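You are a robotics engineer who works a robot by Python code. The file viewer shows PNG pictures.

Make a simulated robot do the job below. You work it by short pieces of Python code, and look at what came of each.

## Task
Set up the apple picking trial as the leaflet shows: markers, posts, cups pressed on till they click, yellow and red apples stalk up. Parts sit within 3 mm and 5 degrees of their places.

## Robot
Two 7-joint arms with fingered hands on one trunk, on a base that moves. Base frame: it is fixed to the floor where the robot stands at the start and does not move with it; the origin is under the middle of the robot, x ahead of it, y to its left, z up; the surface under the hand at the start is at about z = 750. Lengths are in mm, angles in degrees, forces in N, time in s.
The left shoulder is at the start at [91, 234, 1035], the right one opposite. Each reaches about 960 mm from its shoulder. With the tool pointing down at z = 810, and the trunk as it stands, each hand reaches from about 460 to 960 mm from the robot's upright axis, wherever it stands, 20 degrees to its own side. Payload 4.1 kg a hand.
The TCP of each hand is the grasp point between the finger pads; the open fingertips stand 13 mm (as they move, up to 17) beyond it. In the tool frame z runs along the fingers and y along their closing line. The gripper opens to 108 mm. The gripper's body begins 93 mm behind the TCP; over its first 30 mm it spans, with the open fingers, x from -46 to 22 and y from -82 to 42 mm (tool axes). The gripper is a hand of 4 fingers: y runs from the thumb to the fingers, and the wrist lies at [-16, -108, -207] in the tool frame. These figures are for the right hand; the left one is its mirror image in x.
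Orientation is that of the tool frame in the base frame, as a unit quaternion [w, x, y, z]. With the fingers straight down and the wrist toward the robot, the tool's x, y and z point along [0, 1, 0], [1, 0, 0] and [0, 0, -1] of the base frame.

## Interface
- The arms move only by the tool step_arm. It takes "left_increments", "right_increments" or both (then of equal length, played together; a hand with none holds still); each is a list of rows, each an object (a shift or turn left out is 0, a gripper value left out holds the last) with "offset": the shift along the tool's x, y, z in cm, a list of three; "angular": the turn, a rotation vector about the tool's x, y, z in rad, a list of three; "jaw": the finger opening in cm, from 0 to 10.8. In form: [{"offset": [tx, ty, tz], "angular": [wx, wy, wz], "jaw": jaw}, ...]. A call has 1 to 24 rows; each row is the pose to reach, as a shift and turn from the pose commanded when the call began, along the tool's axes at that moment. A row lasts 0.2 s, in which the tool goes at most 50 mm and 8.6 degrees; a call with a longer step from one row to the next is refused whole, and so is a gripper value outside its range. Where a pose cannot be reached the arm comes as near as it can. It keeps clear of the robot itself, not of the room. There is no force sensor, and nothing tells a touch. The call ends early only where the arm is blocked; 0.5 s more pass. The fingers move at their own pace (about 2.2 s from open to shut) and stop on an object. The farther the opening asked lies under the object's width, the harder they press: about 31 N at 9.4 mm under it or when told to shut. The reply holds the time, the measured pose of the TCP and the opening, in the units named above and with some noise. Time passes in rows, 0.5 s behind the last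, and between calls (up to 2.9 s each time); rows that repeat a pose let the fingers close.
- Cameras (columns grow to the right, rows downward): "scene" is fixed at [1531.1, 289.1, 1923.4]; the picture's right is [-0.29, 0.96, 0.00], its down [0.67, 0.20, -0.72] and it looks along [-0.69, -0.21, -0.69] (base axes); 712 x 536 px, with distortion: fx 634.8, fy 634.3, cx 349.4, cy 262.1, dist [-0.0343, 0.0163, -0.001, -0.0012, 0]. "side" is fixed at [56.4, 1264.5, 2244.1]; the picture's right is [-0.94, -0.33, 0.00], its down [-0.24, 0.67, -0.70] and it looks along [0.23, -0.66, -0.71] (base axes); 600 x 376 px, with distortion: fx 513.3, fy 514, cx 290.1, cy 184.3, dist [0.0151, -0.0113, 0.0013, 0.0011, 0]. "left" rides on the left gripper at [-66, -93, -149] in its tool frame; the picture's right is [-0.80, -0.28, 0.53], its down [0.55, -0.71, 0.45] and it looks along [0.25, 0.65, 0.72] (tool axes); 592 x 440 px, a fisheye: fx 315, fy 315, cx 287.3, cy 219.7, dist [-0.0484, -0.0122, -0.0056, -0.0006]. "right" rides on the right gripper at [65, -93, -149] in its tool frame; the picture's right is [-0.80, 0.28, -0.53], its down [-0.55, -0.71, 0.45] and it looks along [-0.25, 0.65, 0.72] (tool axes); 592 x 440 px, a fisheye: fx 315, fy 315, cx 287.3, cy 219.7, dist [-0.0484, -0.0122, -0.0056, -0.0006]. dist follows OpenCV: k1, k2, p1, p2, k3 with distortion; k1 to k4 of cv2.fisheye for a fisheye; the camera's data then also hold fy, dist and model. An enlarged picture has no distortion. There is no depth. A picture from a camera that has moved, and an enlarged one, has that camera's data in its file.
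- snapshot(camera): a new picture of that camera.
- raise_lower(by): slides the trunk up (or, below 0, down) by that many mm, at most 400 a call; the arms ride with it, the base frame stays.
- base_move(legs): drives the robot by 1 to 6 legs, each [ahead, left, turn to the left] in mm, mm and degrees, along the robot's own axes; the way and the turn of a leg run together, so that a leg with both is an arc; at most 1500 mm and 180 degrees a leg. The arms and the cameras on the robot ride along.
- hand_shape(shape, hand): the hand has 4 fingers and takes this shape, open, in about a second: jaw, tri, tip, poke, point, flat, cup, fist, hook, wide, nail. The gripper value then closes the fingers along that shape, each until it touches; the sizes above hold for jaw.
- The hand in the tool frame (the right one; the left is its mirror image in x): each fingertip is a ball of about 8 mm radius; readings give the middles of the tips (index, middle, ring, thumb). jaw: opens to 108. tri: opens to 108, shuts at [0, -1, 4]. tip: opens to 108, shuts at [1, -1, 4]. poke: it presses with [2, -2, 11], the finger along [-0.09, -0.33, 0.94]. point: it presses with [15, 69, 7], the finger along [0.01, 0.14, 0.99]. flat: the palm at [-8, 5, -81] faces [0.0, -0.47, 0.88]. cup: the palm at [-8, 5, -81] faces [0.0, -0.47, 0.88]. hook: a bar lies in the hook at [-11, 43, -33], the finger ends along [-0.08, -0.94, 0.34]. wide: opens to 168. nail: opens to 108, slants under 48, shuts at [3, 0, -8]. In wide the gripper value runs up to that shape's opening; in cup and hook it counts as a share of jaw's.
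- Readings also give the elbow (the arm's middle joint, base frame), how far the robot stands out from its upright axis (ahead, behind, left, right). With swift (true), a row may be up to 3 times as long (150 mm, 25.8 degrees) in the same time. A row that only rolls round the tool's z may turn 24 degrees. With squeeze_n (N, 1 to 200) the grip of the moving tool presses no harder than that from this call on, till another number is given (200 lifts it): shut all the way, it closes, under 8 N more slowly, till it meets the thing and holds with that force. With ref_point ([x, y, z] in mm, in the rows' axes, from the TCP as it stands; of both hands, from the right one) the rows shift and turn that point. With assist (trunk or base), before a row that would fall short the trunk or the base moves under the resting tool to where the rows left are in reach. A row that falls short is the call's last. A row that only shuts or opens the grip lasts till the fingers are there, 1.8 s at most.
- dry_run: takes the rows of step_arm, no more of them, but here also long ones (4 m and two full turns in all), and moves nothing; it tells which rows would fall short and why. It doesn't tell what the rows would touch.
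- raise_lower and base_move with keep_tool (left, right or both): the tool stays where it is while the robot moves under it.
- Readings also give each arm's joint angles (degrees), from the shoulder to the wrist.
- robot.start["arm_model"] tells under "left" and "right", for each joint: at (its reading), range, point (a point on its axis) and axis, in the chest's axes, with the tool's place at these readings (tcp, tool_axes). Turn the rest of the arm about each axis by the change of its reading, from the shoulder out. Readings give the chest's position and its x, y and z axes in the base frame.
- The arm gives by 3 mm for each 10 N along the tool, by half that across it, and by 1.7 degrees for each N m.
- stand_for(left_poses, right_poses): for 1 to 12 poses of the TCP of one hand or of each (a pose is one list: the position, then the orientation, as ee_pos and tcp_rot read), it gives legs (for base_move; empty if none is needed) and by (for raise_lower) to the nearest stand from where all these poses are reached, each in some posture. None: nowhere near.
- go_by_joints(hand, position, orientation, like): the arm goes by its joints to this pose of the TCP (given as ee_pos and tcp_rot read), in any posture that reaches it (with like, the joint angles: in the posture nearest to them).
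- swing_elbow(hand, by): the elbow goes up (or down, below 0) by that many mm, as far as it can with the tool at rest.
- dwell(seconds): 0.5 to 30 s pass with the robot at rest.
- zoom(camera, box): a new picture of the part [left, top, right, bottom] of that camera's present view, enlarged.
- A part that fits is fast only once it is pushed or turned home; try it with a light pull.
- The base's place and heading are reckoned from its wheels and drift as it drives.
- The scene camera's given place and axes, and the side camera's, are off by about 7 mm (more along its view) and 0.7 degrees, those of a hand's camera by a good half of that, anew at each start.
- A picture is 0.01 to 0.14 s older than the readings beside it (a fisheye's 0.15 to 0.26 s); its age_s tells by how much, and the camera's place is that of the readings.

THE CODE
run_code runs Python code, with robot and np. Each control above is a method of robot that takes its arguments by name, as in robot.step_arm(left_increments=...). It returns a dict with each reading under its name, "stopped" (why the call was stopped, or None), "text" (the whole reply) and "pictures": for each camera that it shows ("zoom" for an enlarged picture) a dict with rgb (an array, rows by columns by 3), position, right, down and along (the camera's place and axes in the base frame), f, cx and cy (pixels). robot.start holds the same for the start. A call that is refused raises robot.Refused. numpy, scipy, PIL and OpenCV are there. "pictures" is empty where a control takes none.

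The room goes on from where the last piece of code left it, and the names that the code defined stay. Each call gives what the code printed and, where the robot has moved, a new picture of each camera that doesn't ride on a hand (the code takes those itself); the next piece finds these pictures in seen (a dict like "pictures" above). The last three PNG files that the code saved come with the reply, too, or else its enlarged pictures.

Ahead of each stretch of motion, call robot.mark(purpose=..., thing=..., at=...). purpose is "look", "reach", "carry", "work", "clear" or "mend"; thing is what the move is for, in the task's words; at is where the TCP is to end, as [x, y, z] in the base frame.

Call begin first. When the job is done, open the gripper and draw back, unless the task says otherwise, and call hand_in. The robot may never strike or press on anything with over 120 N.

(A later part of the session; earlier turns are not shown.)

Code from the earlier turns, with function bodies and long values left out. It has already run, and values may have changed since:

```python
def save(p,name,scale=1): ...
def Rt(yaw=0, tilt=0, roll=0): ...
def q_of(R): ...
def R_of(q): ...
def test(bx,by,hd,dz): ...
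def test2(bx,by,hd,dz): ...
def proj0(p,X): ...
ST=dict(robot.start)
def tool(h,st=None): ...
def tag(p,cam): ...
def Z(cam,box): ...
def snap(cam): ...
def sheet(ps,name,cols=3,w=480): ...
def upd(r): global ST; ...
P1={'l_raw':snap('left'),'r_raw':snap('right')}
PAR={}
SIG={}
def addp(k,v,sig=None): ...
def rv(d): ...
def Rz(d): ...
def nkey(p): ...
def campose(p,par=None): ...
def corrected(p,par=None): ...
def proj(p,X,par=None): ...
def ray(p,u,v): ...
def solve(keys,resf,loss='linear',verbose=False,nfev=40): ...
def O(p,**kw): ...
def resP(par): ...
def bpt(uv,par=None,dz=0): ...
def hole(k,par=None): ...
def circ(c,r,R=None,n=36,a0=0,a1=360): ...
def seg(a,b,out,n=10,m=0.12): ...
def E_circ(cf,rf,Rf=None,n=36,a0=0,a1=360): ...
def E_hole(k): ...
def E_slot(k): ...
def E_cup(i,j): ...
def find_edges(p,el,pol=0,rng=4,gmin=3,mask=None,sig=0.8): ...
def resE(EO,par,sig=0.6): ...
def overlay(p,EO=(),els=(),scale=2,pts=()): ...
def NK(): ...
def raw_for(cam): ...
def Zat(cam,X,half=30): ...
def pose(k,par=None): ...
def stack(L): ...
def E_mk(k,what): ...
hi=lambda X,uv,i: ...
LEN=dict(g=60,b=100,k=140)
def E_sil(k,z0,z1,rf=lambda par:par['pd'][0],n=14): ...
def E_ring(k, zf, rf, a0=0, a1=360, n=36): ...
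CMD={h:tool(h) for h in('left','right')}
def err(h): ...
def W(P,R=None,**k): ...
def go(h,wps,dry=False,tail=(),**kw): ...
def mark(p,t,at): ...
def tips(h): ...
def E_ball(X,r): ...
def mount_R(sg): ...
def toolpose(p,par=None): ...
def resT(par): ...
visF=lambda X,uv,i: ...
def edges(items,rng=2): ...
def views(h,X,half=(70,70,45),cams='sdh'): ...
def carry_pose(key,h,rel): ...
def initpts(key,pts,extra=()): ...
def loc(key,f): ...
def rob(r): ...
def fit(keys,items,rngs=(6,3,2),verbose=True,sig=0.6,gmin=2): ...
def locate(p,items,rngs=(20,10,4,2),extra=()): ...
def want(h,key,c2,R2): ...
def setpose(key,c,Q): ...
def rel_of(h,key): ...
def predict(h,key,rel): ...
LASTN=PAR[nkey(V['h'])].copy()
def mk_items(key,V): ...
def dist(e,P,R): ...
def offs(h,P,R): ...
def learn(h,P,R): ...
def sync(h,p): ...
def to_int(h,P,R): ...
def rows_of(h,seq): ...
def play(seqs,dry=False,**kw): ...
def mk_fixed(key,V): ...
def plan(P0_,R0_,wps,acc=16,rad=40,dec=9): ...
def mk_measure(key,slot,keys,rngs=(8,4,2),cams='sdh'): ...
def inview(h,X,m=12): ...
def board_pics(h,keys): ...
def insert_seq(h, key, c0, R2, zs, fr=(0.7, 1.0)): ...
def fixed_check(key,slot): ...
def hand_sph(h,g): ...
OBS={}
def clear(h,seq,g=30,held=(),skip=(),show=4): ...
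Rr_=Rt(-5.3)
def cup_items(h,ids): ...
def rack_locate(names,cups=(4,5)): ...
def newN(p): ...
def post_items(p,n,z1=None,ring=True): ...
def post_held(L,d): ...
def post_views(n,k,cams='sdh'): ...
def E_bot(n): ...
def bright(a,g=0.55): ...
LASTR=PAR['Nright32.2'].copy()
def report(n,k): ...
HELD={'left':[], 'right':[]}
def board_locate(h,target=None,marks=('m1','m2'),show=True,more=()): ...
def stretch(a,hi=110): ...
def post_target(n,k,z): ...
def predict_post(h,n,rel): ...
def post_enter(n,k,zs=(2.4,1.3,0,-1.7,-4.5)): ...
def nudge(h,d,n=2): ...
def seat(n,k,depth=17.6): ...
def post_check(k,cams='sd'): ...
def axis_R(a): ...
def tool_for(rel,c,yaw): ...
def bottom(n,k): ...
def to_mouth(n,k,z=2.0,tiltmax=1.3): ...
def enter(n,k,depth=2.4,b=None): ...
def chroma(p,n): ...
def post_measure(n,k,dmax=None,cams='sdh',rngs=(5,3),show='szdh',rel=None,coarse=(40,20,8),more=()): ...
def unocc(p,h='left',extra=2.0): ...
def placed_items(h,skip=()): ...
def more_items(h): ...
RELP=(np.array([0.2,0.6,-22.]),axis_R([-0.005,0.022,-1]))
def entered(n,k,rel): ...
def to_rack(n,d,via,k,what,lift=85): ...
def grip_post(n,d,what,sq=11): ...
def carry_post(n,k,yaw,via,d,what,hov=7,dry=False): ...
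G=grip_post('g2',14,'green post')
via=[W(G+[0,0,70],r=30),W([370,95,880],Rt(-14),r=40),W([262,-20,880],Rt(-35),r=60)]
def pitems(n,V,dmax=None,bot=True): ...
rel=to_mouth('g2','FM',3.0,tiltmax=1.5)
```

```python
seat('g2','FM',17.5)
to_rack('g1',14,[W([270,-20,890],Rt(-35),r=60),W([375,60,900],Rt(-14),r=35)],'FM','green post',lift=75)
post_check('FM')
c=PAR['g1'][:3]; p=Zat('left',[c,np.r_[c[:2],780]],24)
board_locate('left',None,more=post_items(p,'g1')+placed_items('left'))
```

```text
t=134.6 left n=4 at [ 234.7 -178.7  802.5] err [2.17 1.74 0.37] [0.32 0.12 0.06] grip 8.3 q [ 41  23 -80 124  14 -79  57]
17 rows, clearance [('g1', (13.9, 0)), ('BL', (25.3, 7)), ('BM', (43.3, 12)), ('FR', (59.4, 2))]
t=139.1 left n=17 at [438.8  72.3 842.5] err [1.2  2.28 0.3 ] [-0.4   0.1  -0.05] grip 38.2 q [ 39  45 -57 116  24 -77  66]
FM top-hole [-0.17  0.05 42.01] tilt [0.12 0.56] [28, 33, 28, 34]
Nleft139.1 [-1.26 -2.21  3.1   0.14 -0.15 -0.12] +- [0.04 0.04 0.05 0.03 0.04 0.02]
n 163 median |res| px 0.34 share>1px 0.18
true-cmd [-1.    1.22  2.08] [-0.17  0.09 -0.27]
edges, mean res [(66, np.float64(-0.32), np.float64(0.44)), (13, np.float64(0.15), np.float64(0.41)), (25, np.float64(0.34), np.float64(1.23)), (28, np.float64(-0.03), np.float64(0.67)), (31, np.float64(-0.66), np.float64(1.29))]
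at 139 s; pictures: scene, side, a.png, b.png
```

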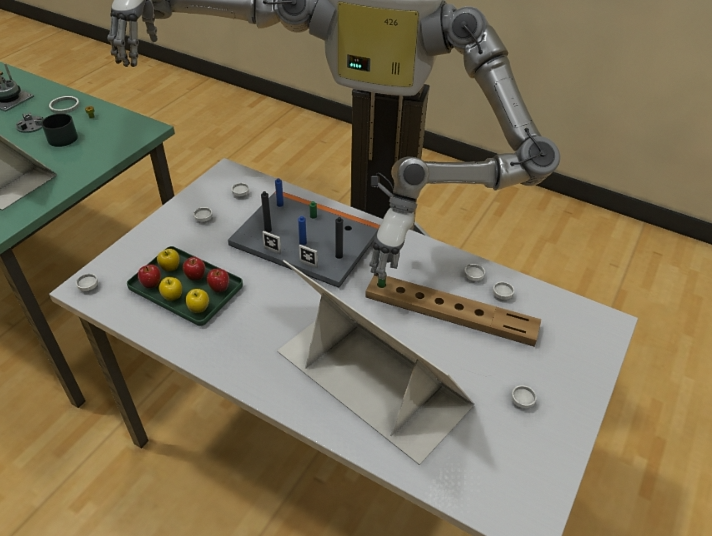

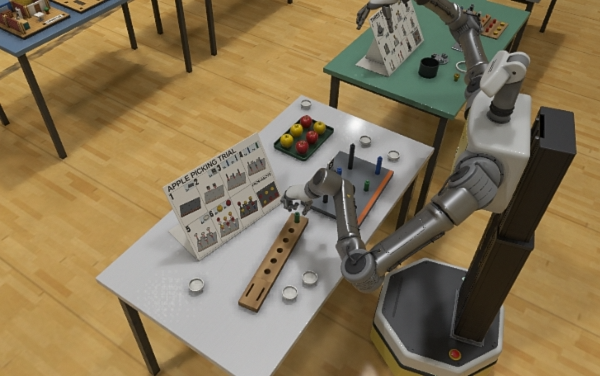

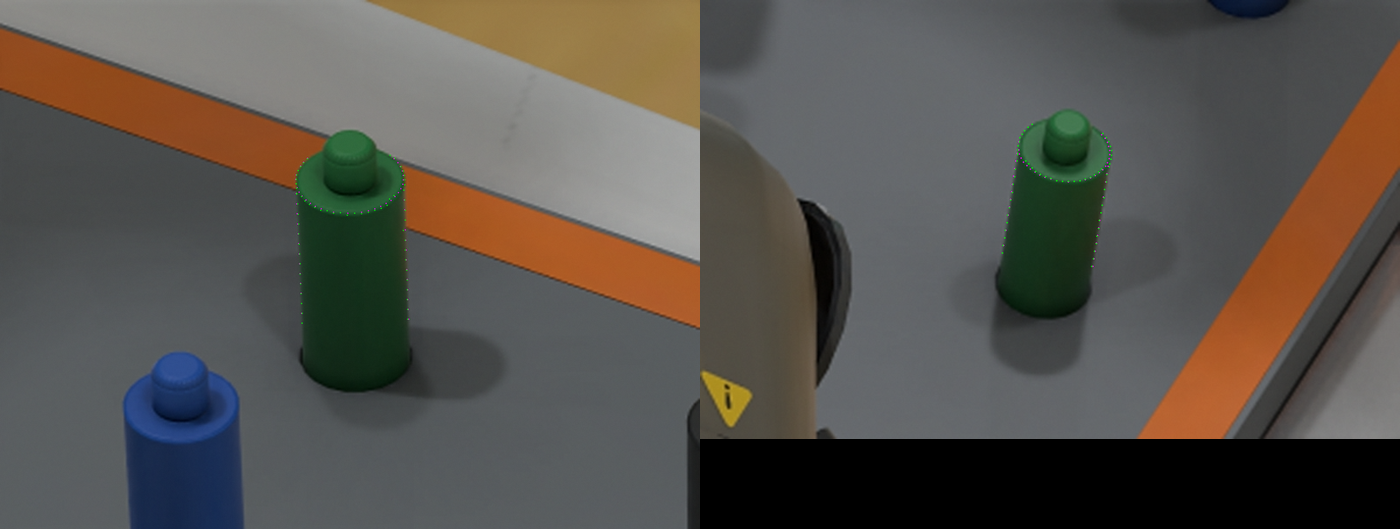

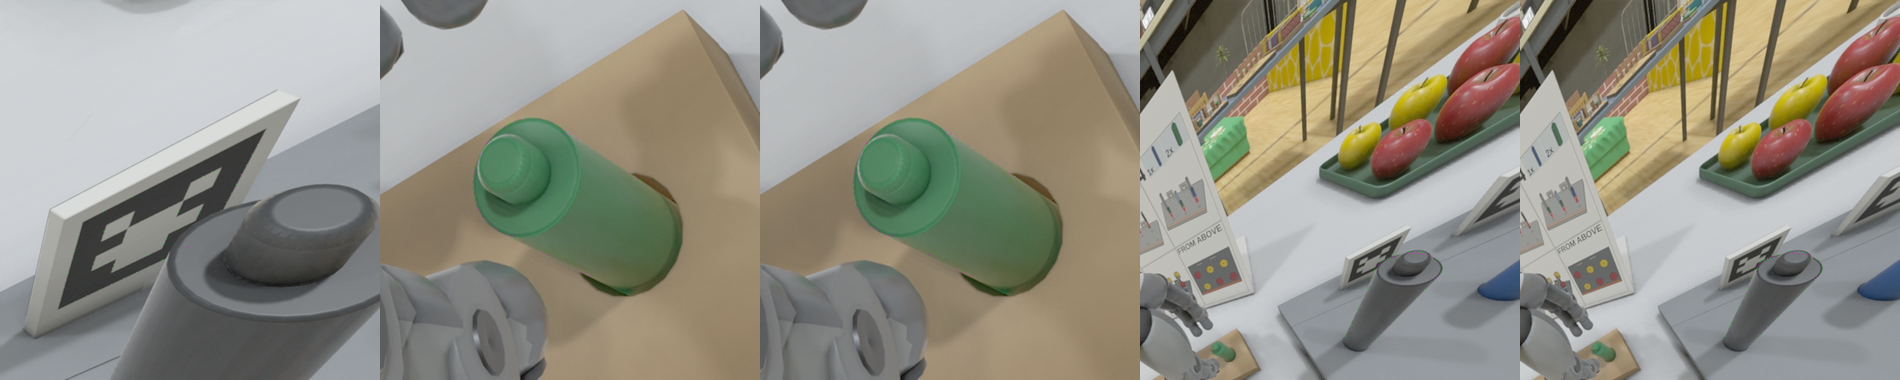

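```python
RELP=(np.array([0.5,-1.0,-22.]),axis_R([-0.008,-0.003,-1]))
G=grip_post('g1',14,'green post')
via=[W(G+[0,0,68],r=30),W([315,60,880],Rt(-20),r=50)]
r=carry_post('g1','FL',-40,via,14,'green post',dry=True); assert 'every row' in r['text']
rel=carry_post('g1','FL',-40,via,14,'green post')
V=post_measure('g1','FL',cams='sdh',rel=rel,more=more_items('left'))
```

```text
t=141.9 left n=6 at [441.4  70.2 799.3] err [ 3.83  0.57 -2.9 ] [-0.4   0.1  -0.13] grip 11.8 q [ 36  43 -59 111  19 -72  66]
[[-9.7, 11.4, 4.8], [9.2, 11.0, 3.5], [27.0, -8.1, -60.5], [1.0, -18.2, 2.9]]
15 rows, clearance [('BL', (28.0, 7)), ('BM', (68.5, 7)), ('FM', (71.2, 1)), ('leaf', (95.6, 7))]
15 rows; ['every row is in reach']
15 rows, clearance [('BL', (28.0, 7)), ('BM', (68.5, 7)), ('FM', (71.2, 1)), ('leaf', (95.6, 7))]
t=145.4 left n=15 at [257.6 -70.7 826.1] err [ 3.49  1.35 -0.95] [0.46 0.18 0.05] grip 10.6 q [ 36  38 -73 134  16 -78  55]
[[-8.9, 11.3, 4.1], [9.5, 9.6, 4.0], [27.2, -3.8, -71.1], [-0.5, -16.7, 3.0]]
Nleft145.4 [-2.07 -2.3   0.73  0.11 -0.1   0.05] +- [0.03 0.04 0.08 0.03 0.02 0.01]
n 238 median |res| px 0.49 share>1px 0.25
true-cmd [ 0.72  0.29 -0.44] [ 0.43 -0.12  0.09]
edges, mean res [(70, np.float64(-0.59), np.float64(0.57)), (28, np.float64(0.06), np.float64(0.52)), (27, np.float64(0.32), np.float64(1.14)), (28, np.float64(0.16), np.float64(0.57)), (30, np.float64(-0.93), np.float64(0.75)), (28, np.float64(-0.24), np.float64(0.78)), (27, np.float64(-0.31), np.float64(0.75))]
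g1 [253.54 -70.8  844.51   0.46   1.43] +- [0.05 0.07 0.04 0.08 0.05]
n 151 median |res| px 0.45 share>1px 0.22
bottom-hole [-1.73  0.64  9.49] tilt [0.46 1.43] in hand [ -0.1   -1.71 -17.89] [ 0.01  0.02 -1.  ]
[('scene', 29, -0.28, 1.12), ('scene', 20, 0.01, 0.83), ('side', 27, -0.23, 0.39), ('side', 20, 0.13, 0.34), ('left', 23, -0.13, 0.85), ('left', 12, 0.14, 0.6), ('left', 20, -0.06, 0.66)]
at 145 s; pictures: scene, side, a.png
```

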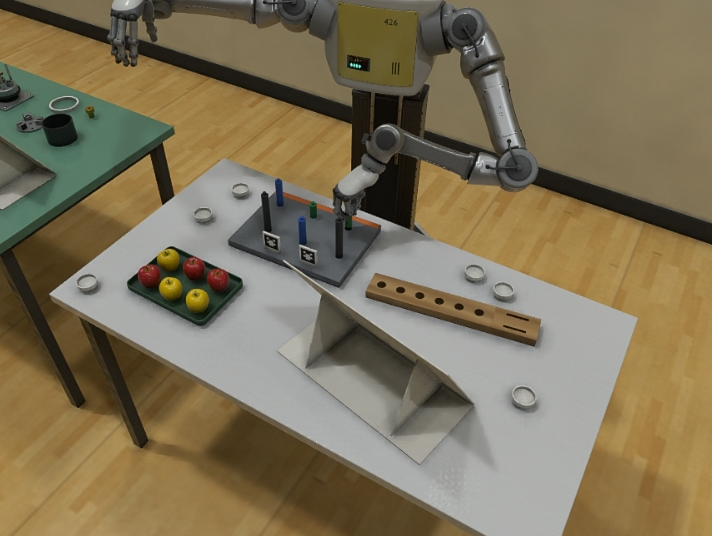

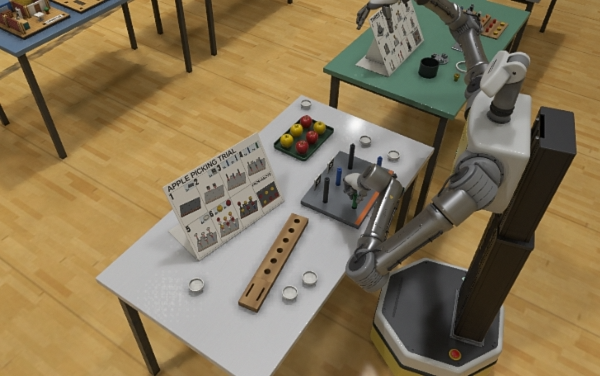

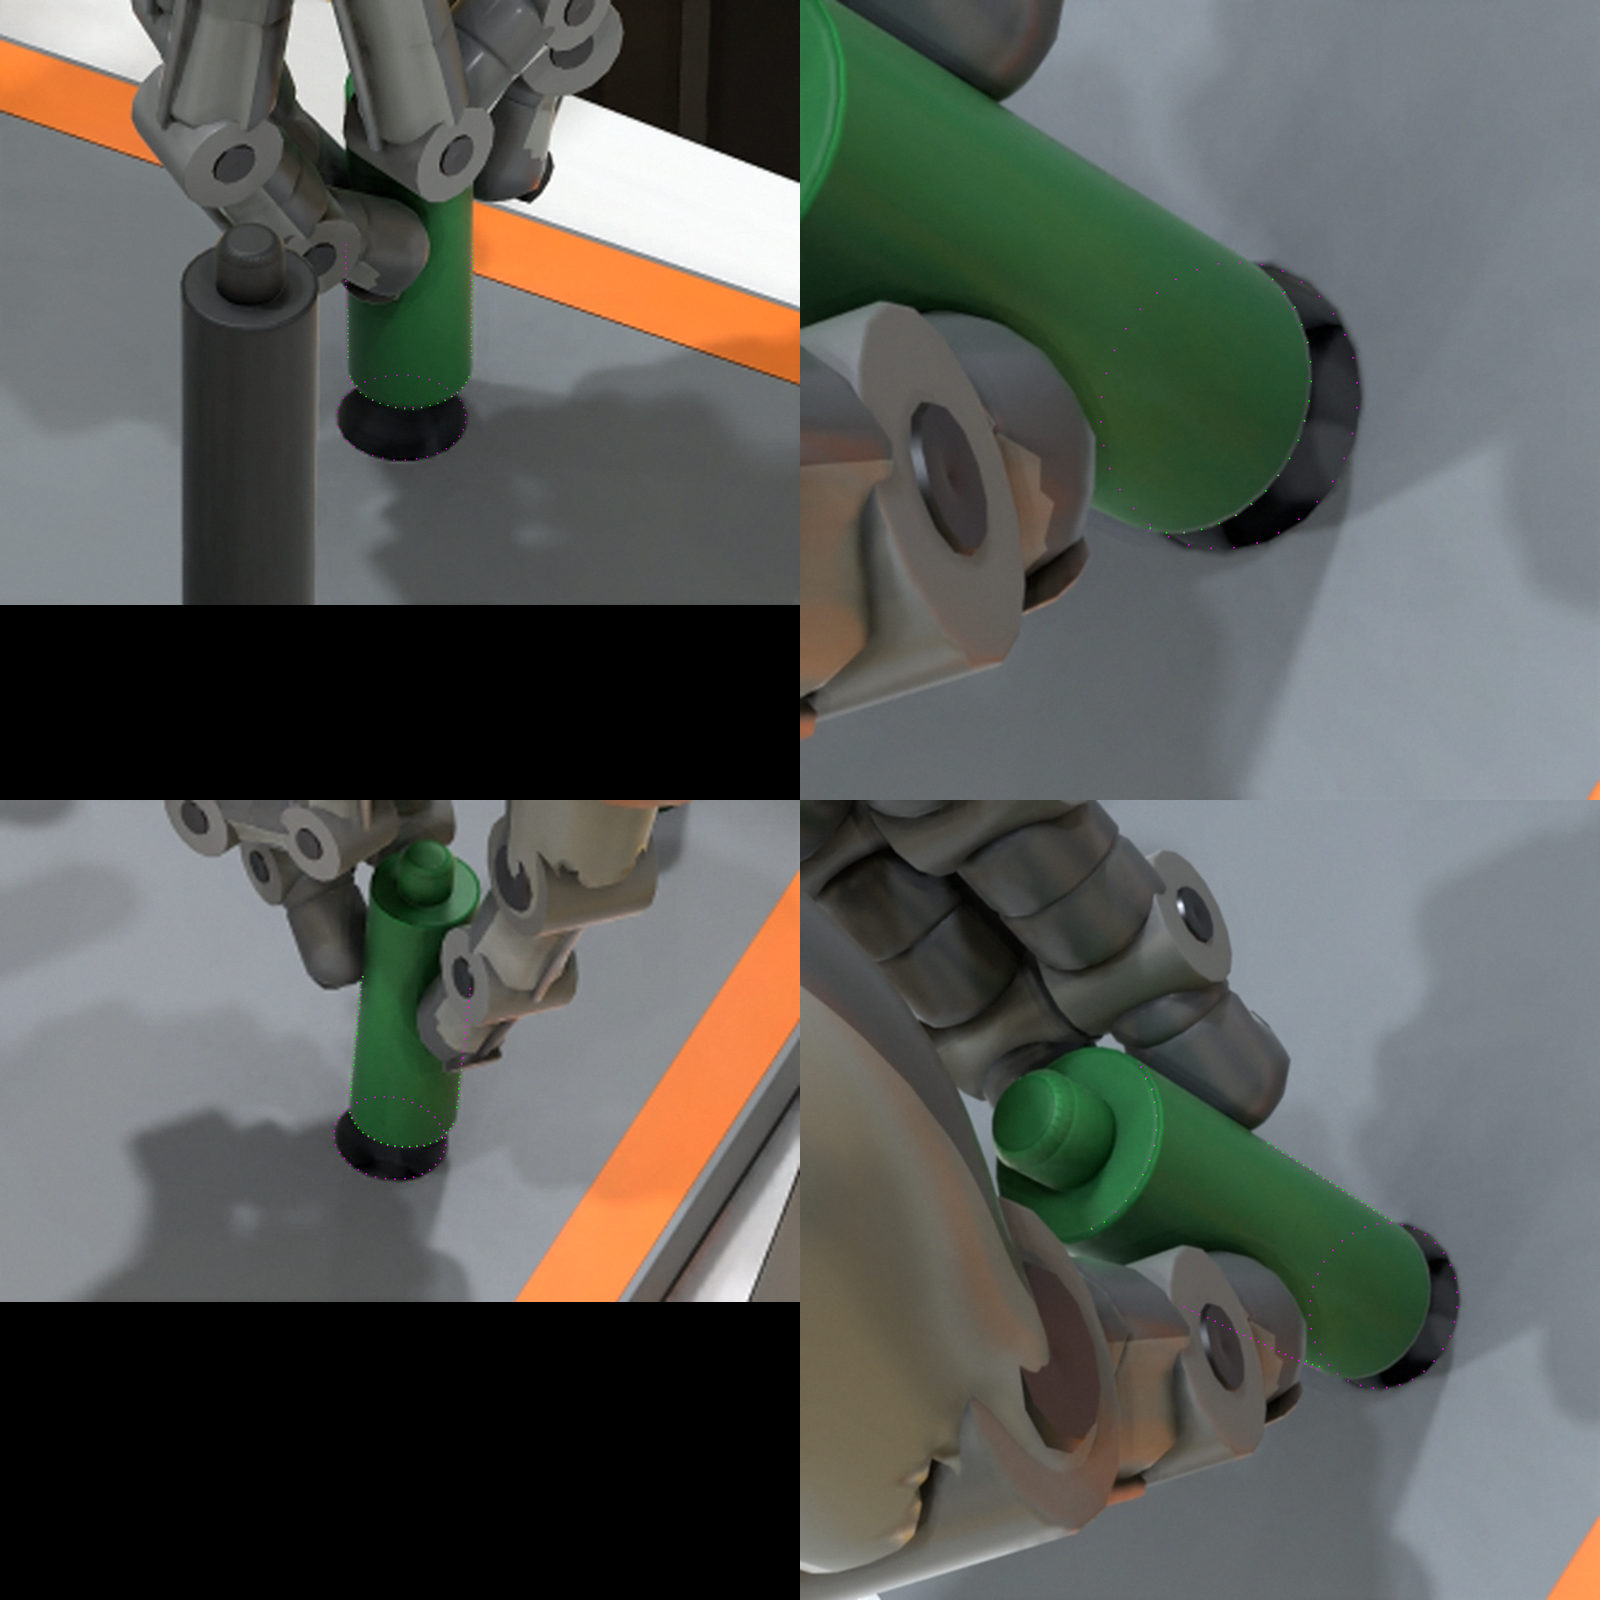

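```python
rel=to_mouth('g1','FL',3.0,tiltmax=1.8)
V=post_measure('g1','FL',rel=rel,coarse=(20,8),show='sz',more=more_items('left'))
b=bottom('g1','FL')
if np.hypot(b[0],b[1])<1.6 and b[2]>1.3: enter('g1','FL',b=[b[0]*0.7,b[1]*0.7,b[2]],depth=2.2)
```

```text
t=146.5 left n=3 at [258.4 -71.7 820.1] err [ 1.84  0.7  -0.02] [ 0.03  0.3  -0.03] grip 10.2 q [ 36  38 -73 133  16 -77  54]
Nleft146.5 [-2.31 -2.19  1.85 -0.05 -0.1  -0.05] +- [0.04 0.06 0.09 0.03 0.02 0.01]
n 182 median |res| px 0.45 share>1px 0.14
true-cmd [-0.45  0.13  0.45] [-0.11  0.08 -0.02]
edges, mean res [(70, np.float64(-0.66), np.float64(0.5)), (28, np.float64(0.07), np.float64(0.41)), (30, np.float64(-0.05), np.float64(0.93)), (28, np.float64(-0.26), np.float64(0.46)), (26, np.float64(-0.59), np.float64(0.68))]
g1 [254.96 -71.3  838.28   0.42   1.52] +- [0.05 0.07 0.04 0.08 0.05]
n 146 median |res| px 0.38 share>1px 0.09
bottom-hole [-0.4   0.11  3.25] tilt [0.42 1.52] in hand [ -0.04  -1.61 -17.69] [ 0.01  0.02 -1.  ]
[('scene', 29, 0.07, 0.38), ('scene', 20, -0.19, 0.41), ('side', 27, -0.15, 0.4), ('side', 18, 0.62, 0.41), ('left', 22, 0.2, 0.69), ('left', 11, 0.08, 0.62), ('left', 19, -0.19, 0.88)]
t=148.0 left n=5 at [258.4 -70.9 814.8] err [ 2.01  1.45 -0.32] [ 0.14  0.22 -0.01] grip 9.5 q [ 36  37 -73 132  15 -77  54]
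Nleft148.0 [-3.74 -2.62 -0.37 -0.09 -0.12 -0.02] +- [0.04 0.06 0.1  0.03 0.02 0.01]
n 181 median |res| px 0.45 share>1px 0.19
true-cmd [-0.41 -0.35 -0.16] [-0.   -0.02  0.03]
edges, mean res [(70, np.float64(-0.65), np.float64(0.52)), (28, np.float64(0.13), np.float64(0.41)), (29, np.float64(-0.05), np.float64(1.05)), (28, np.float64(-0.34), np.float64(0.42)), (26, np.float64(-0.56), np.float64(0.69))]
at 148 s; pictures: scene, side, a.png
```

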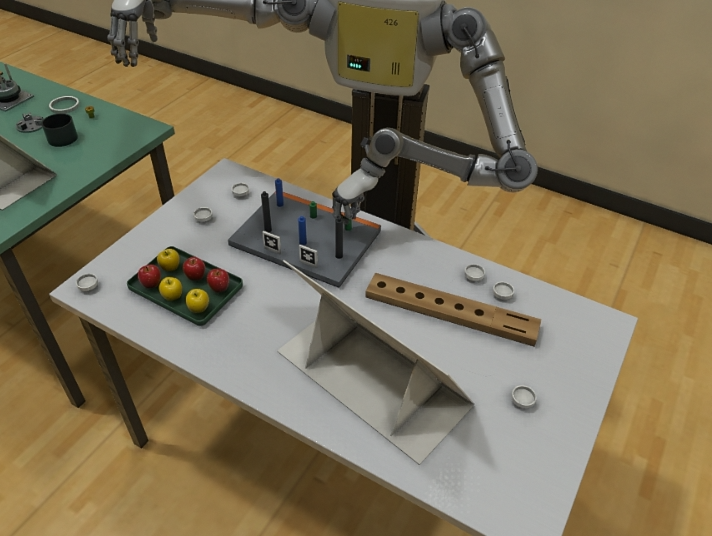

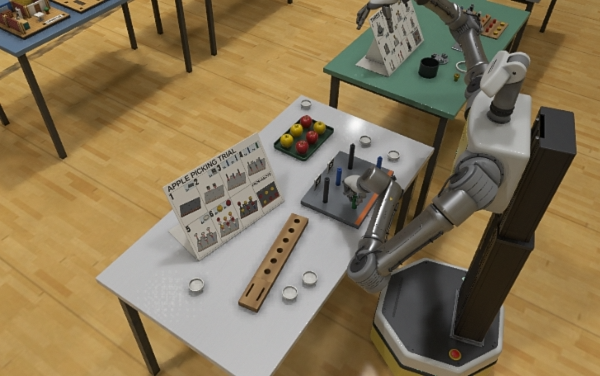

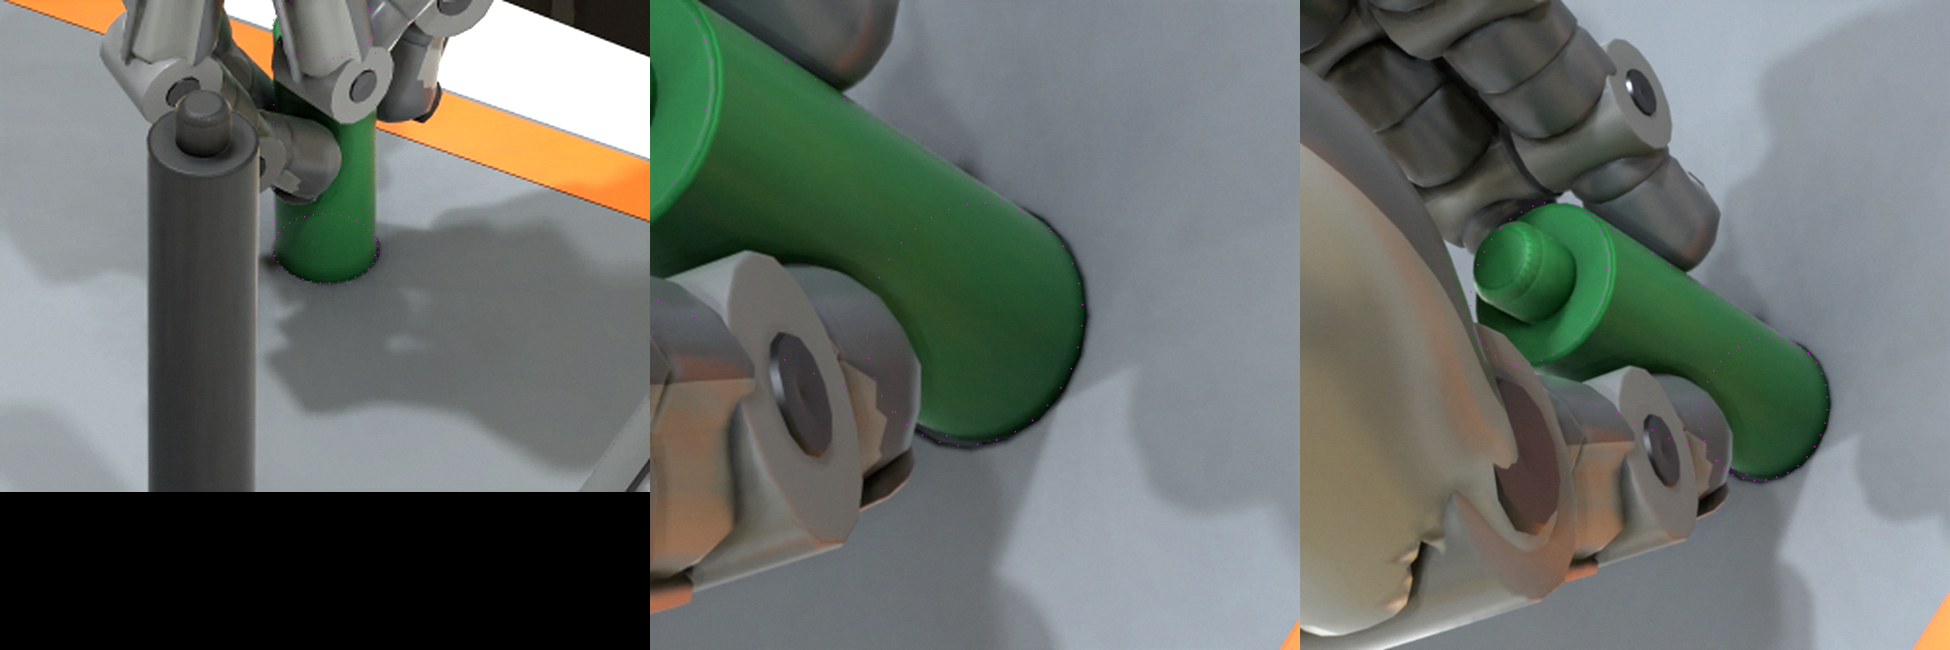

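```python
ps=[Zat('left',np.r_[PAR['c%d'%i],762],42) for i in(1,2,3)]
def E_cz(i,z,r): return E_circ(lambda par:np.r_[par['c%d'%i],z],lambda par:r,n=48)
sheet([overlay(p,els=[E_cz(i,773.1,26),E_cz(i,759,26),E_cz(i,750,10)]) for i,p in zip((1,2,3),ps)],'a.png',3,660)
save(raw_for('left'),'b.png',1.3)
p=P1['l_cups']; save(overlay(p,els=[E_cz(4,773.1,26),E_cz(4,759,26),E_cz(4,762,23.4)]),'c.png')
```

```text
at 148 s; pictures: a.png, b.png, c.png
```

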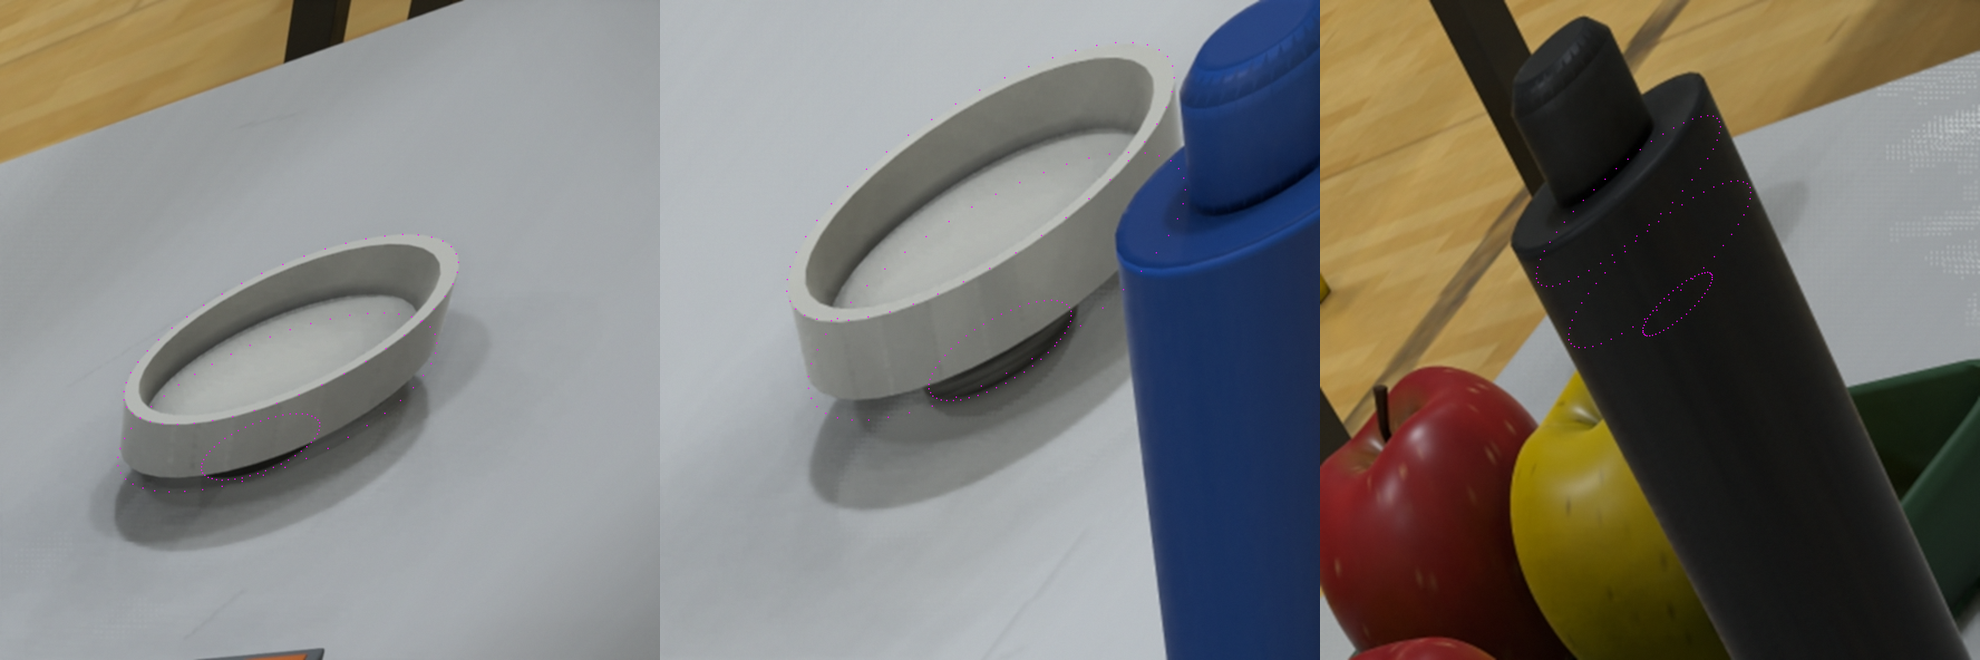

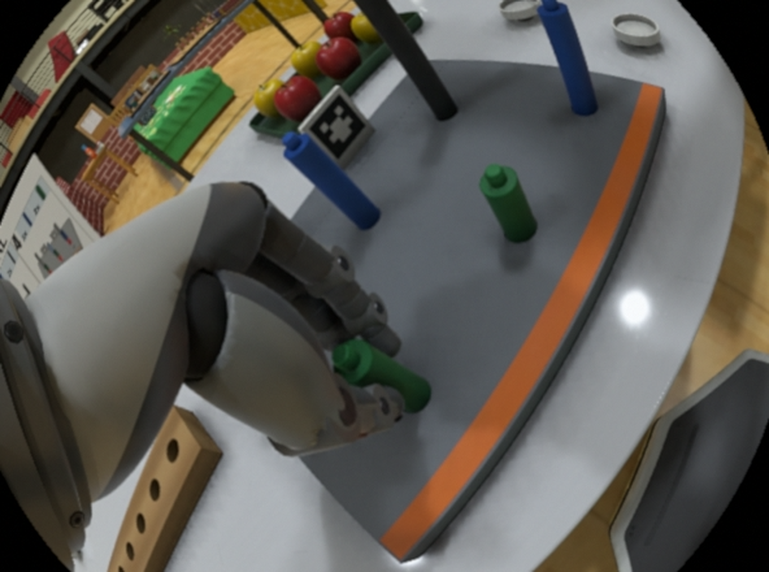

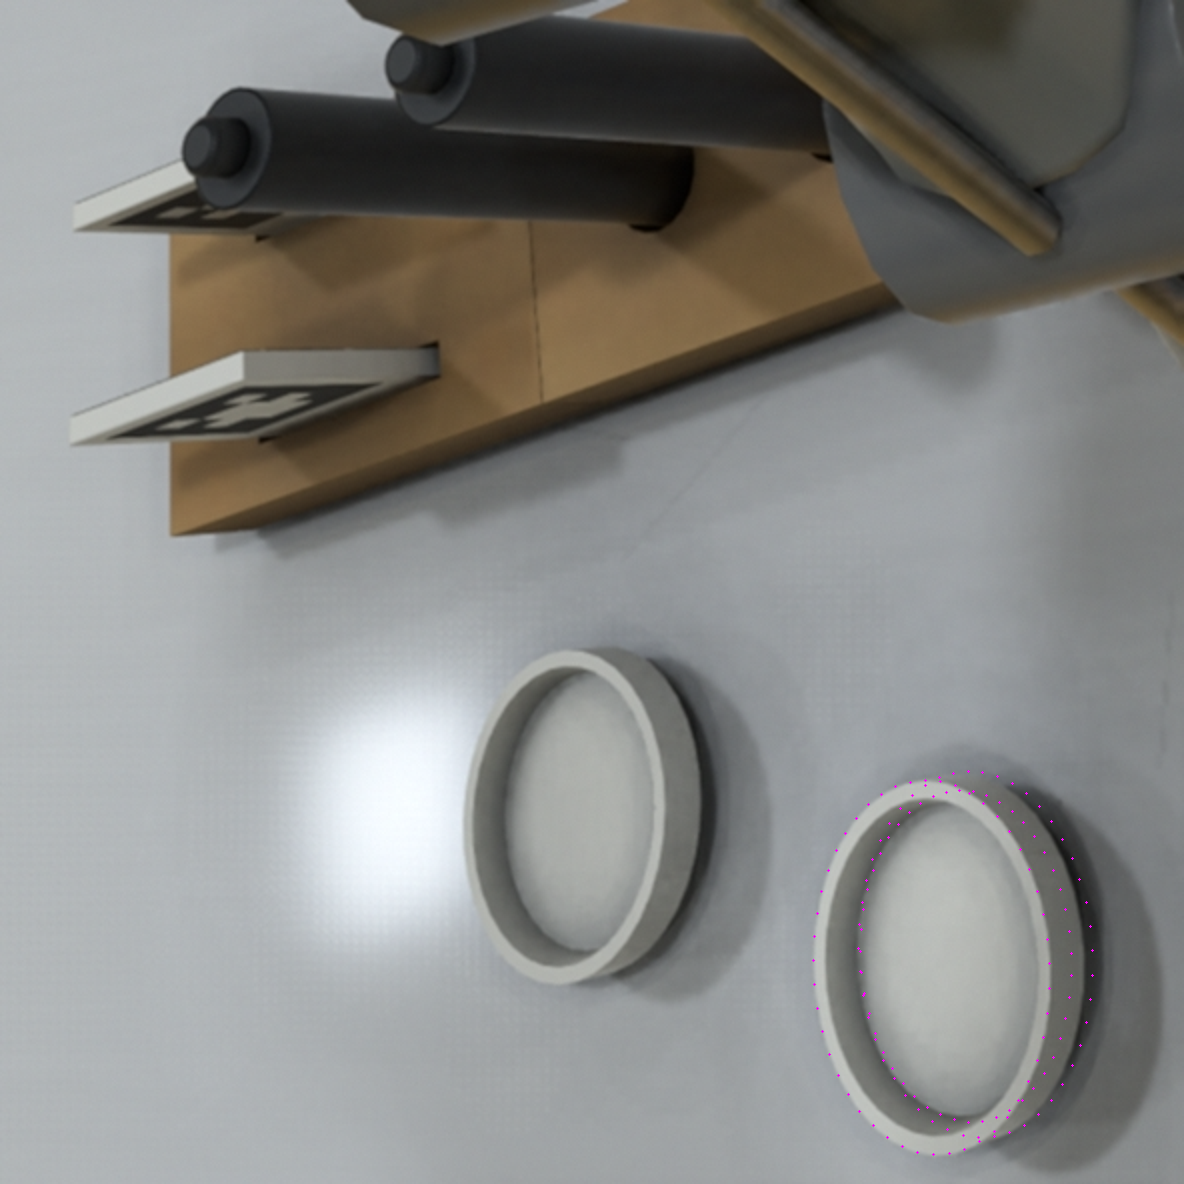

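```python
seat('g1','FL',17.5)
P,Q=CMD['left']; Rc=Rt(-15)
def cup_grasp(h,i,R): return np.r_[PAR['c%d'%i],770.3]-R@np.array([1.5 if h=='left' else -1.5,0.0,0])
G=cup_grasp('left',4,Rc)
seq=[(P,Q,3.8)]+plan(P,Q,[W(P+[0,0,65],v=30,r=30,jaw=3.8),W([262,60,872],Rt(-33),r=50,jaw=5),W(G+[0,0,90],Rc,r=45,jaw=7.2),W(G+[0,0,32],v=30,jaw=7.2)]); seq.append(seq[-1])
assert clear('left',seq,60,skip=['FL'])>8
assert 'every row' in play({'left':seq},dry=True)['text']
mark('reach','cup',G); play({'left':seq}); print(ST['left_fingertips'])
post_check('FL')
def table_locate(h,ids,more=()):
    its=cup_items(h,ids)+list(more); p=its[0][0]; newN(p); L=LASTN if h=='left' else LASTR; PAR[nkey(p)]=L.copy(); m=unocc(p,h,2)
    its=[(a,b,c,m) for a,b,c in its]; k=nkey(p); SIG[k]=np.array([5,5,5,.15,.15,.15])
    EO=fit([k],its,(24,12,6,3)); L[:]=PAR[k]; sync(h,p)
    ps=[]; [ps.append(it[0]) for it in its if not any(it[0] is q for q in ps)]
    sheet([overlay(q,EO) for q in ps],'b.png',len(ps),min(700,1900//len(ps)))
table_locate('left',[4,5])
```

```text
t=149.3 left n=4 at [259.3 -69.8 800.8] err [3.91 2.27 0.91] [-0.36 -0.08 -0.04] grip 10.6 q [ 33  38 -74 131  11 -73  54]
18 rows, clearance [('c4', (19.0, 15)), ('BL', (35.5, 7)), ('c5', (52.0, 5)), ('BM', (58.7, 7))]
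18 rows; ['every row is in reach']
t=154.5 left n=18 at [319.2 288.  800.2] err [ 2.36  0.61 -2.1 ] [0.04 0.32 0.05] grip 73.3 q [ 14  79 -52 124  25 -40  57]
[[-9.5, 43.6, 4.4], [9.1, 44.0, 3.8], [26.5, -8.2, -59.9], [5.2, -44.4, 2.9]]
FL top-hole [ 0.06 -0.06 41.99] tilt [0.32 0.55] [28, 32, 28, 35]
Nleft154.5 [-2.06 -2.18  1.43  0.01 -0.06  0.  ] +- [0.08 0.07 0.16 0.11 0.11 0.15]
n 68 median |res| px 0.14 share>1px 0.01
true-cmd [ 1.03 -0.77 -1.01] [ 0.07  0.2  -0.07]
at 155 s; pictures: scene, side, a.png, b.png
```

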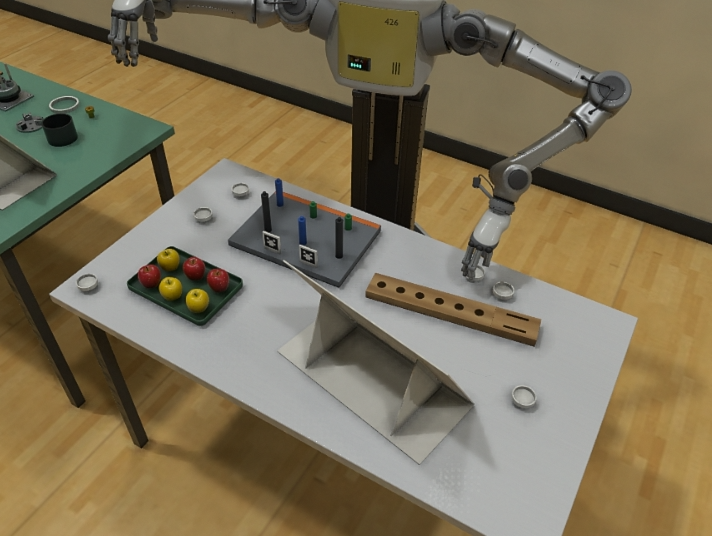

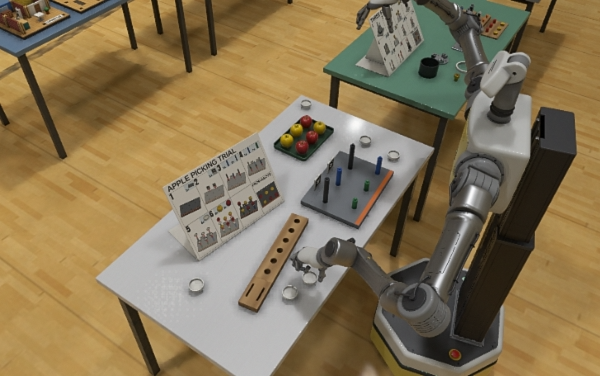

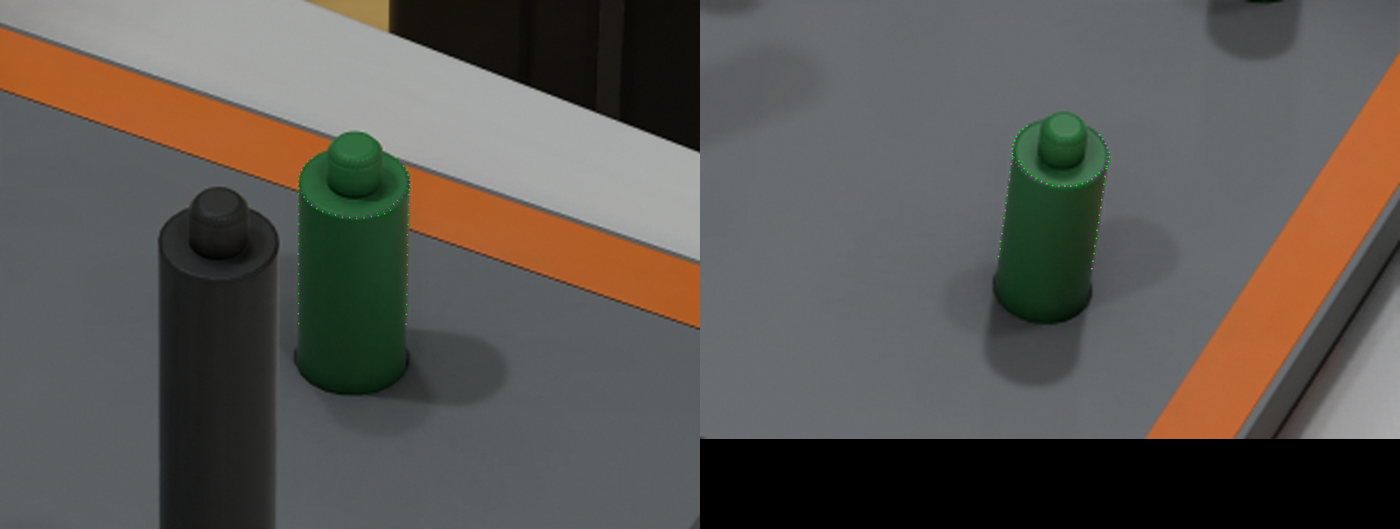

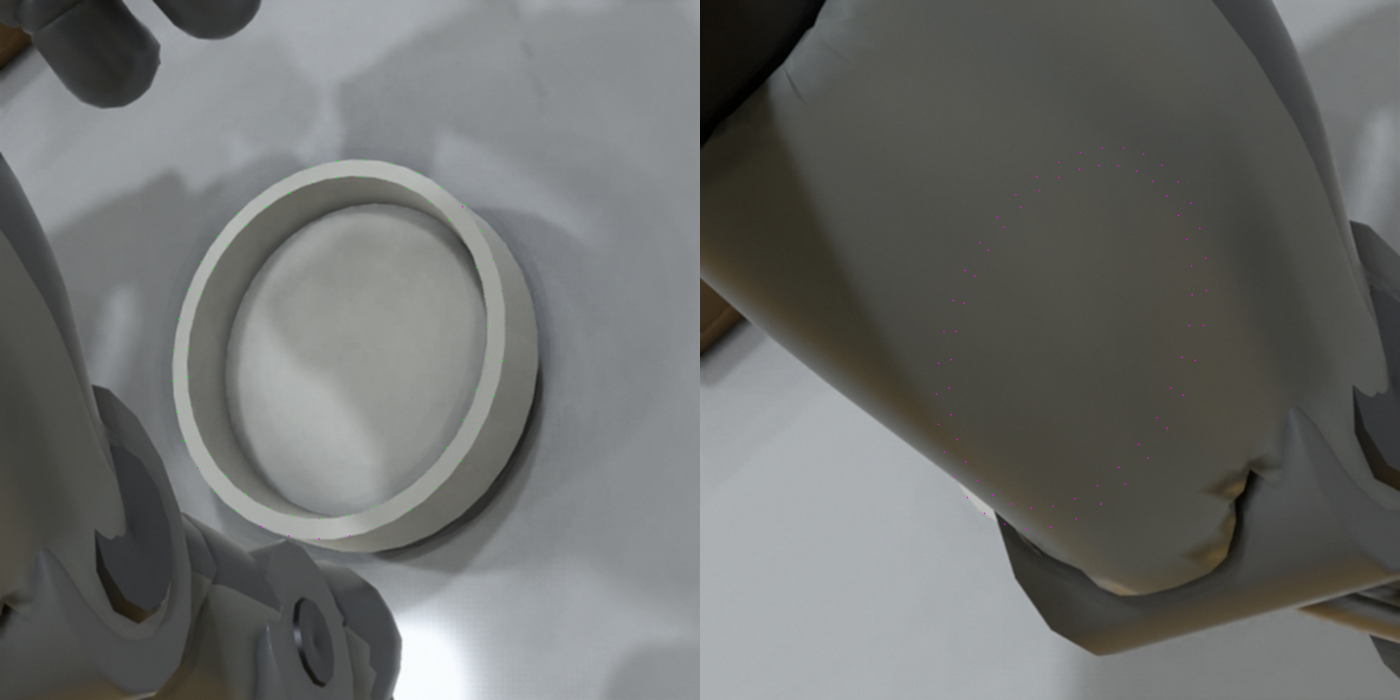

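```python
np.set_printoptions(suppress=True,precision=2,linewidth=160)
for k,v in PAR.items():
    if not k.startswith('N'): print(k,np.round(v,2))
print({h:(np.round(v[0],1),np.round(v[1],3).tolist()) for h,v in CMD.items()})
print({k:(len(v),np.round(v[0],1).tolist()) for k,v in OBS.items()})
```

```text
W (P, R=None, **k)
plan (P0_, R0_, wps, acc=16, rad=40, dec=9)
play (seqs, dry=False, **kw)
nudge (h, d, n=2)
mark (p, t, at)
clear (h, seq, g=30, held=(), skip=(), show=4)
sync (h, p)
learn (h, P, R)
offs (h, P, R)
cup_grasp (h, i, R)
board_locate (h, target=None, marks=('m1', 'm2'), show=True, more=())
table_locate (h, ids, more=())
placed_items (h, skip=())
cup_items (h, ids)
more_items (h)
post_check (k, cams='sd')
predict_post (h, n, rel)
tool_for (rel, c, yaw)
rel_of (h, key)
want (h, key, c2, R2)
predict (h, key, rel)
views (h, X, half=(70, 70, 45), cams='sdh')
Zat (cam, X, half=30)
Z (cam, box)
snap (cam)
ik (h, P, R, q0=None, w=0.02, it=60)
tool (h, st=None)
tips (h)
toolpose (p, par=None)
unocc (p, h='left', extra=2.0)
E_cup (i, j)
E_circ (cf, rf, Rf=None, n=36, a0=0, a1=360)
E_ring (k, zf, rf, a0=0, a1=360, n=36)
E_ball (X, r)
E_cz (i, z, r)
E_sil (k, z0, z1, rf=<function <lambda> at 0x7f0b169f53a0>, n=14)
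fit (keys, items, rngs=(6, 3, 2), verbose=True, sig=0.6, gmin=2)
solve (keys, resf, loss='linear', verbose=False, nfev=40)
locate (p, items, rngs=(20, 10, 4, 2), extra=())
find_edges (p, el, pol=0, rng=4, gmin=3, mask=None, sig=0.8)
hole (k, par=None)
pose (k, par=None)
setpose (key, c, Q)
Rt (yaw=0, tilt=0, roll=0)
hand_sph (h, g)
inview (h, X, m=12)
raw_for (cam)
corrected (p, par=None)
proj (p, X, par=None)
ray (p, u, v)
tri (rays)
onz (r, z)
save (p, name, scale=1)
sheet (ps, name, cols=3, w=480)
overlay (p, EO=(), els=(), scale=2, pts=())
addp (k, v, sig=None)
upd (r)
post_items (p, n, z1=None, ring=True)
axis_R (a)
newN (p)
nkey (p)
Cscene [-2.7  -5.72  1.07  0.74  0.19 -0.73]
Cside [ 0.68  0.19 -2.85 -0.33  0.34 -0.14]
Cleft [ 1.33 -2.51  2.09 -0.39  0.04 -0.12]
Cright [ 2.7  -1.77 -0.76 -0.16 -0.51 -0.5 ]
B0 [-1.75 -1.43  0.07]
pBL [366.47 -60.21 775.85]
pBM [ 344.39 -168.48  775.85]
pBR [ 323.08 -276.32  775.85]
pFL [252.37 -68.48 775.85]
pFM [ 231.06 -176.27  775.85]
pFR [ 209.68 -284.2   775.85]
pc1 [ 168.01 -424.68  773.08]
pc2 [ 305.37 -480.52  773.1 ]
pc3 [ 634.   -645.07  773.1 ]
pc4 [315.81 291.4  773.08]
pc5 [360.15 370.28 773.1 ]
pc6 [668.01 447.91 773.1 ]
psL [ 419.07 -127.32  775.86]
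psR [ 397.63 -235.    775.84]
ptc [ 684.69 -727.34  749.4 ]
board [ 232.37 -178.86  775.04  -11.22]
rh [10.35]
slot [25.44  2.96  0.   -0.  ]
cupd [ 25.96  23.38 773.11]
c1 [ 170.2  -427.44]
c2 [ 307.67 -483.2 ]
c3 [ 637.08 -647.66]
c4 [317.23 288.84]
c5 [361.31 368.05]
c6 [668.99 445.75]
topg1 [436.56  72.76 822.62]
topg2 [440.59 121.95 822.46]
topb1 [445.71 171.99 863.45]
topb2 [450.11 221.69 862.83]
topk1 [455.45 271.01 903.33]
topk2 [459.59 321.06 903.32]
mkd [25.   2.5 20.   5.1 73. ]
mN [449.05 410.27 830.97  -0.06   0.04  -5.24]
mF [488.86 406.66 830.96  -0.01   0.04  -5.23]
pd [9.87 5.   7.5 ]
g1 [253.83 -71.02 817.03   0.32   0.55]
g2 [ 232.2  -178.81  817.06    0.12    0.56]
b1 [ 210.63 -286.14  856.56   -0.06    0.13]
b2 [ 345.77 -170.59  856.98   -0.02    0.24]
k1 [367.3  -62.59 897.32  -0.02   0.12]
k2 [ 324.52 -279.03  897.15    0.02    0.12]
m1 [ 398.69 -237.52  831.72   -0.12    0.14  -11.69]
m2 [ 420.52 -129.18  831.74   -0.05    0.07  -11.19]
Lg [60.]
Lb [100.]
Lk [140.]
{'left': (array([317.9, 286.6, 801.3]), [[0.26, 0.966, -0.004], [0.966, -0.26, 0.001], [0.0, -0.004, -1.0]]), 'right': (array([ 340.7, -537. , 1268. ]), [[-0.003, 1.0, -0.0], [1.0, 0.003, 0.003], [0.003, 0.0, -1.0]])}
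{'sL': (7, [416.3, -151.1, 4.0, 832.0]), 'sR': (7, [394.9, -259.0, 4.0, 832.0]), 'c1': (1, [170.2, -427.4, 26.0, 774.0]), 'c2': (1, [307.7, -483.2, 26.0, 774.0]), 'c3': (1, [637.1, -647.7, 26.0, 774.0]), 'c4': (1, [317.2, 288.8, 26.0, 774.0]), 'c5': (1, [361.3, 368.0, 26.0, 774.0]), 'c6': (1, [669.0, 445.7, 26.0, 774.0]), 'leaf': (360, [523.0, -30.0, 10.0, 750.0]), 'BR': (1, [324.7, -278.7, 10.0, 905.0]), 'BL': (1, [367.5, -62.9, 10.0, 905.0]), 'BM': (1, [346.1, -170.8, 10.0, 865.0]), 'FR': (1, [211.0, -286.8, 10.0, 865.0]), 'FM': (1, [232.4, -178.9, 10.0, 825.0]), 'FL': (1, [253.8, -71.0, 10.0, 825.0])}
at 155 s; pictures: none, as the robot has not moved
```

```python
a=snap('scene');b=snap('side');c=snap('left')
save(a,'a.png');save(b,'b.png');save(c,'c.png')
```

```text
at 155 s; pictures: a.png, b.png, c.png
```

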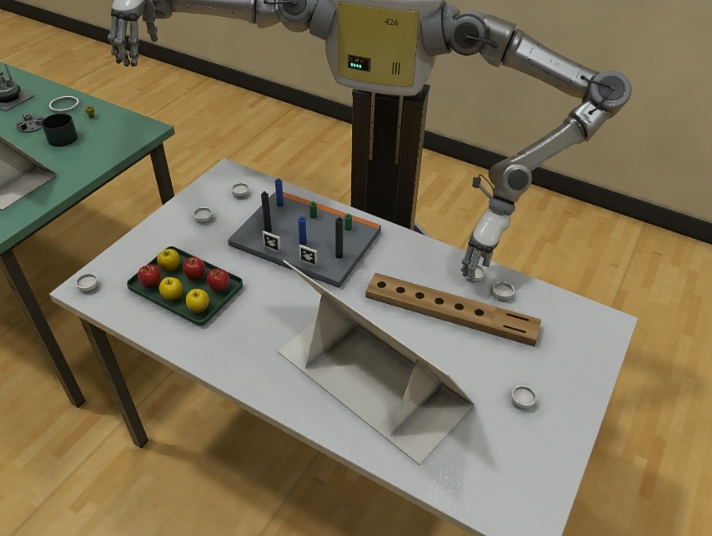

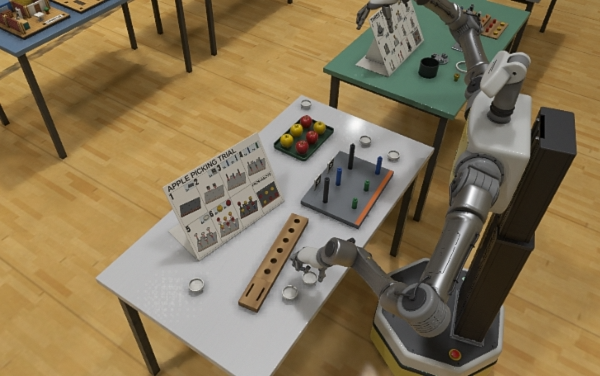

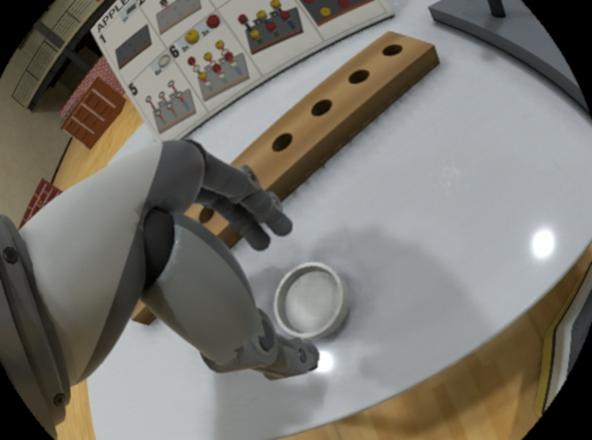

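```python
Rc=Rt(-15); G=cup_grasp('left',4,Rc); print(G,CMD['left'][0])
mark('reach','cup',G)
go('left',[W(G,Rc,v=20)],tail=[0],squeeze_n=20)
print(ST['left_fingertips'])
V=views('left',np.r_[PAR['c4'],768],(60,60,50))
sheet([V[k] for k in V],'a.png',3,600)
```

```text
[316.84 287.39 770.3 ] [317.87 286.62 801.29]
t=157.4 left n=5 at [319.1 289.  769.1] err [ 2.26  1.61 -1.2 ] [-0.16  0.02  0.14] grip 44.7 q [ 12  75 -52 120  21 -38  57]
[[-10.4, 28.2, 3.6], [8.9, 28.6, 4.2], [27.1, -6.6, -62.7], [3.3, -33.5, 3.1]]
at 157 s; pictures: scene, side, a.png
```

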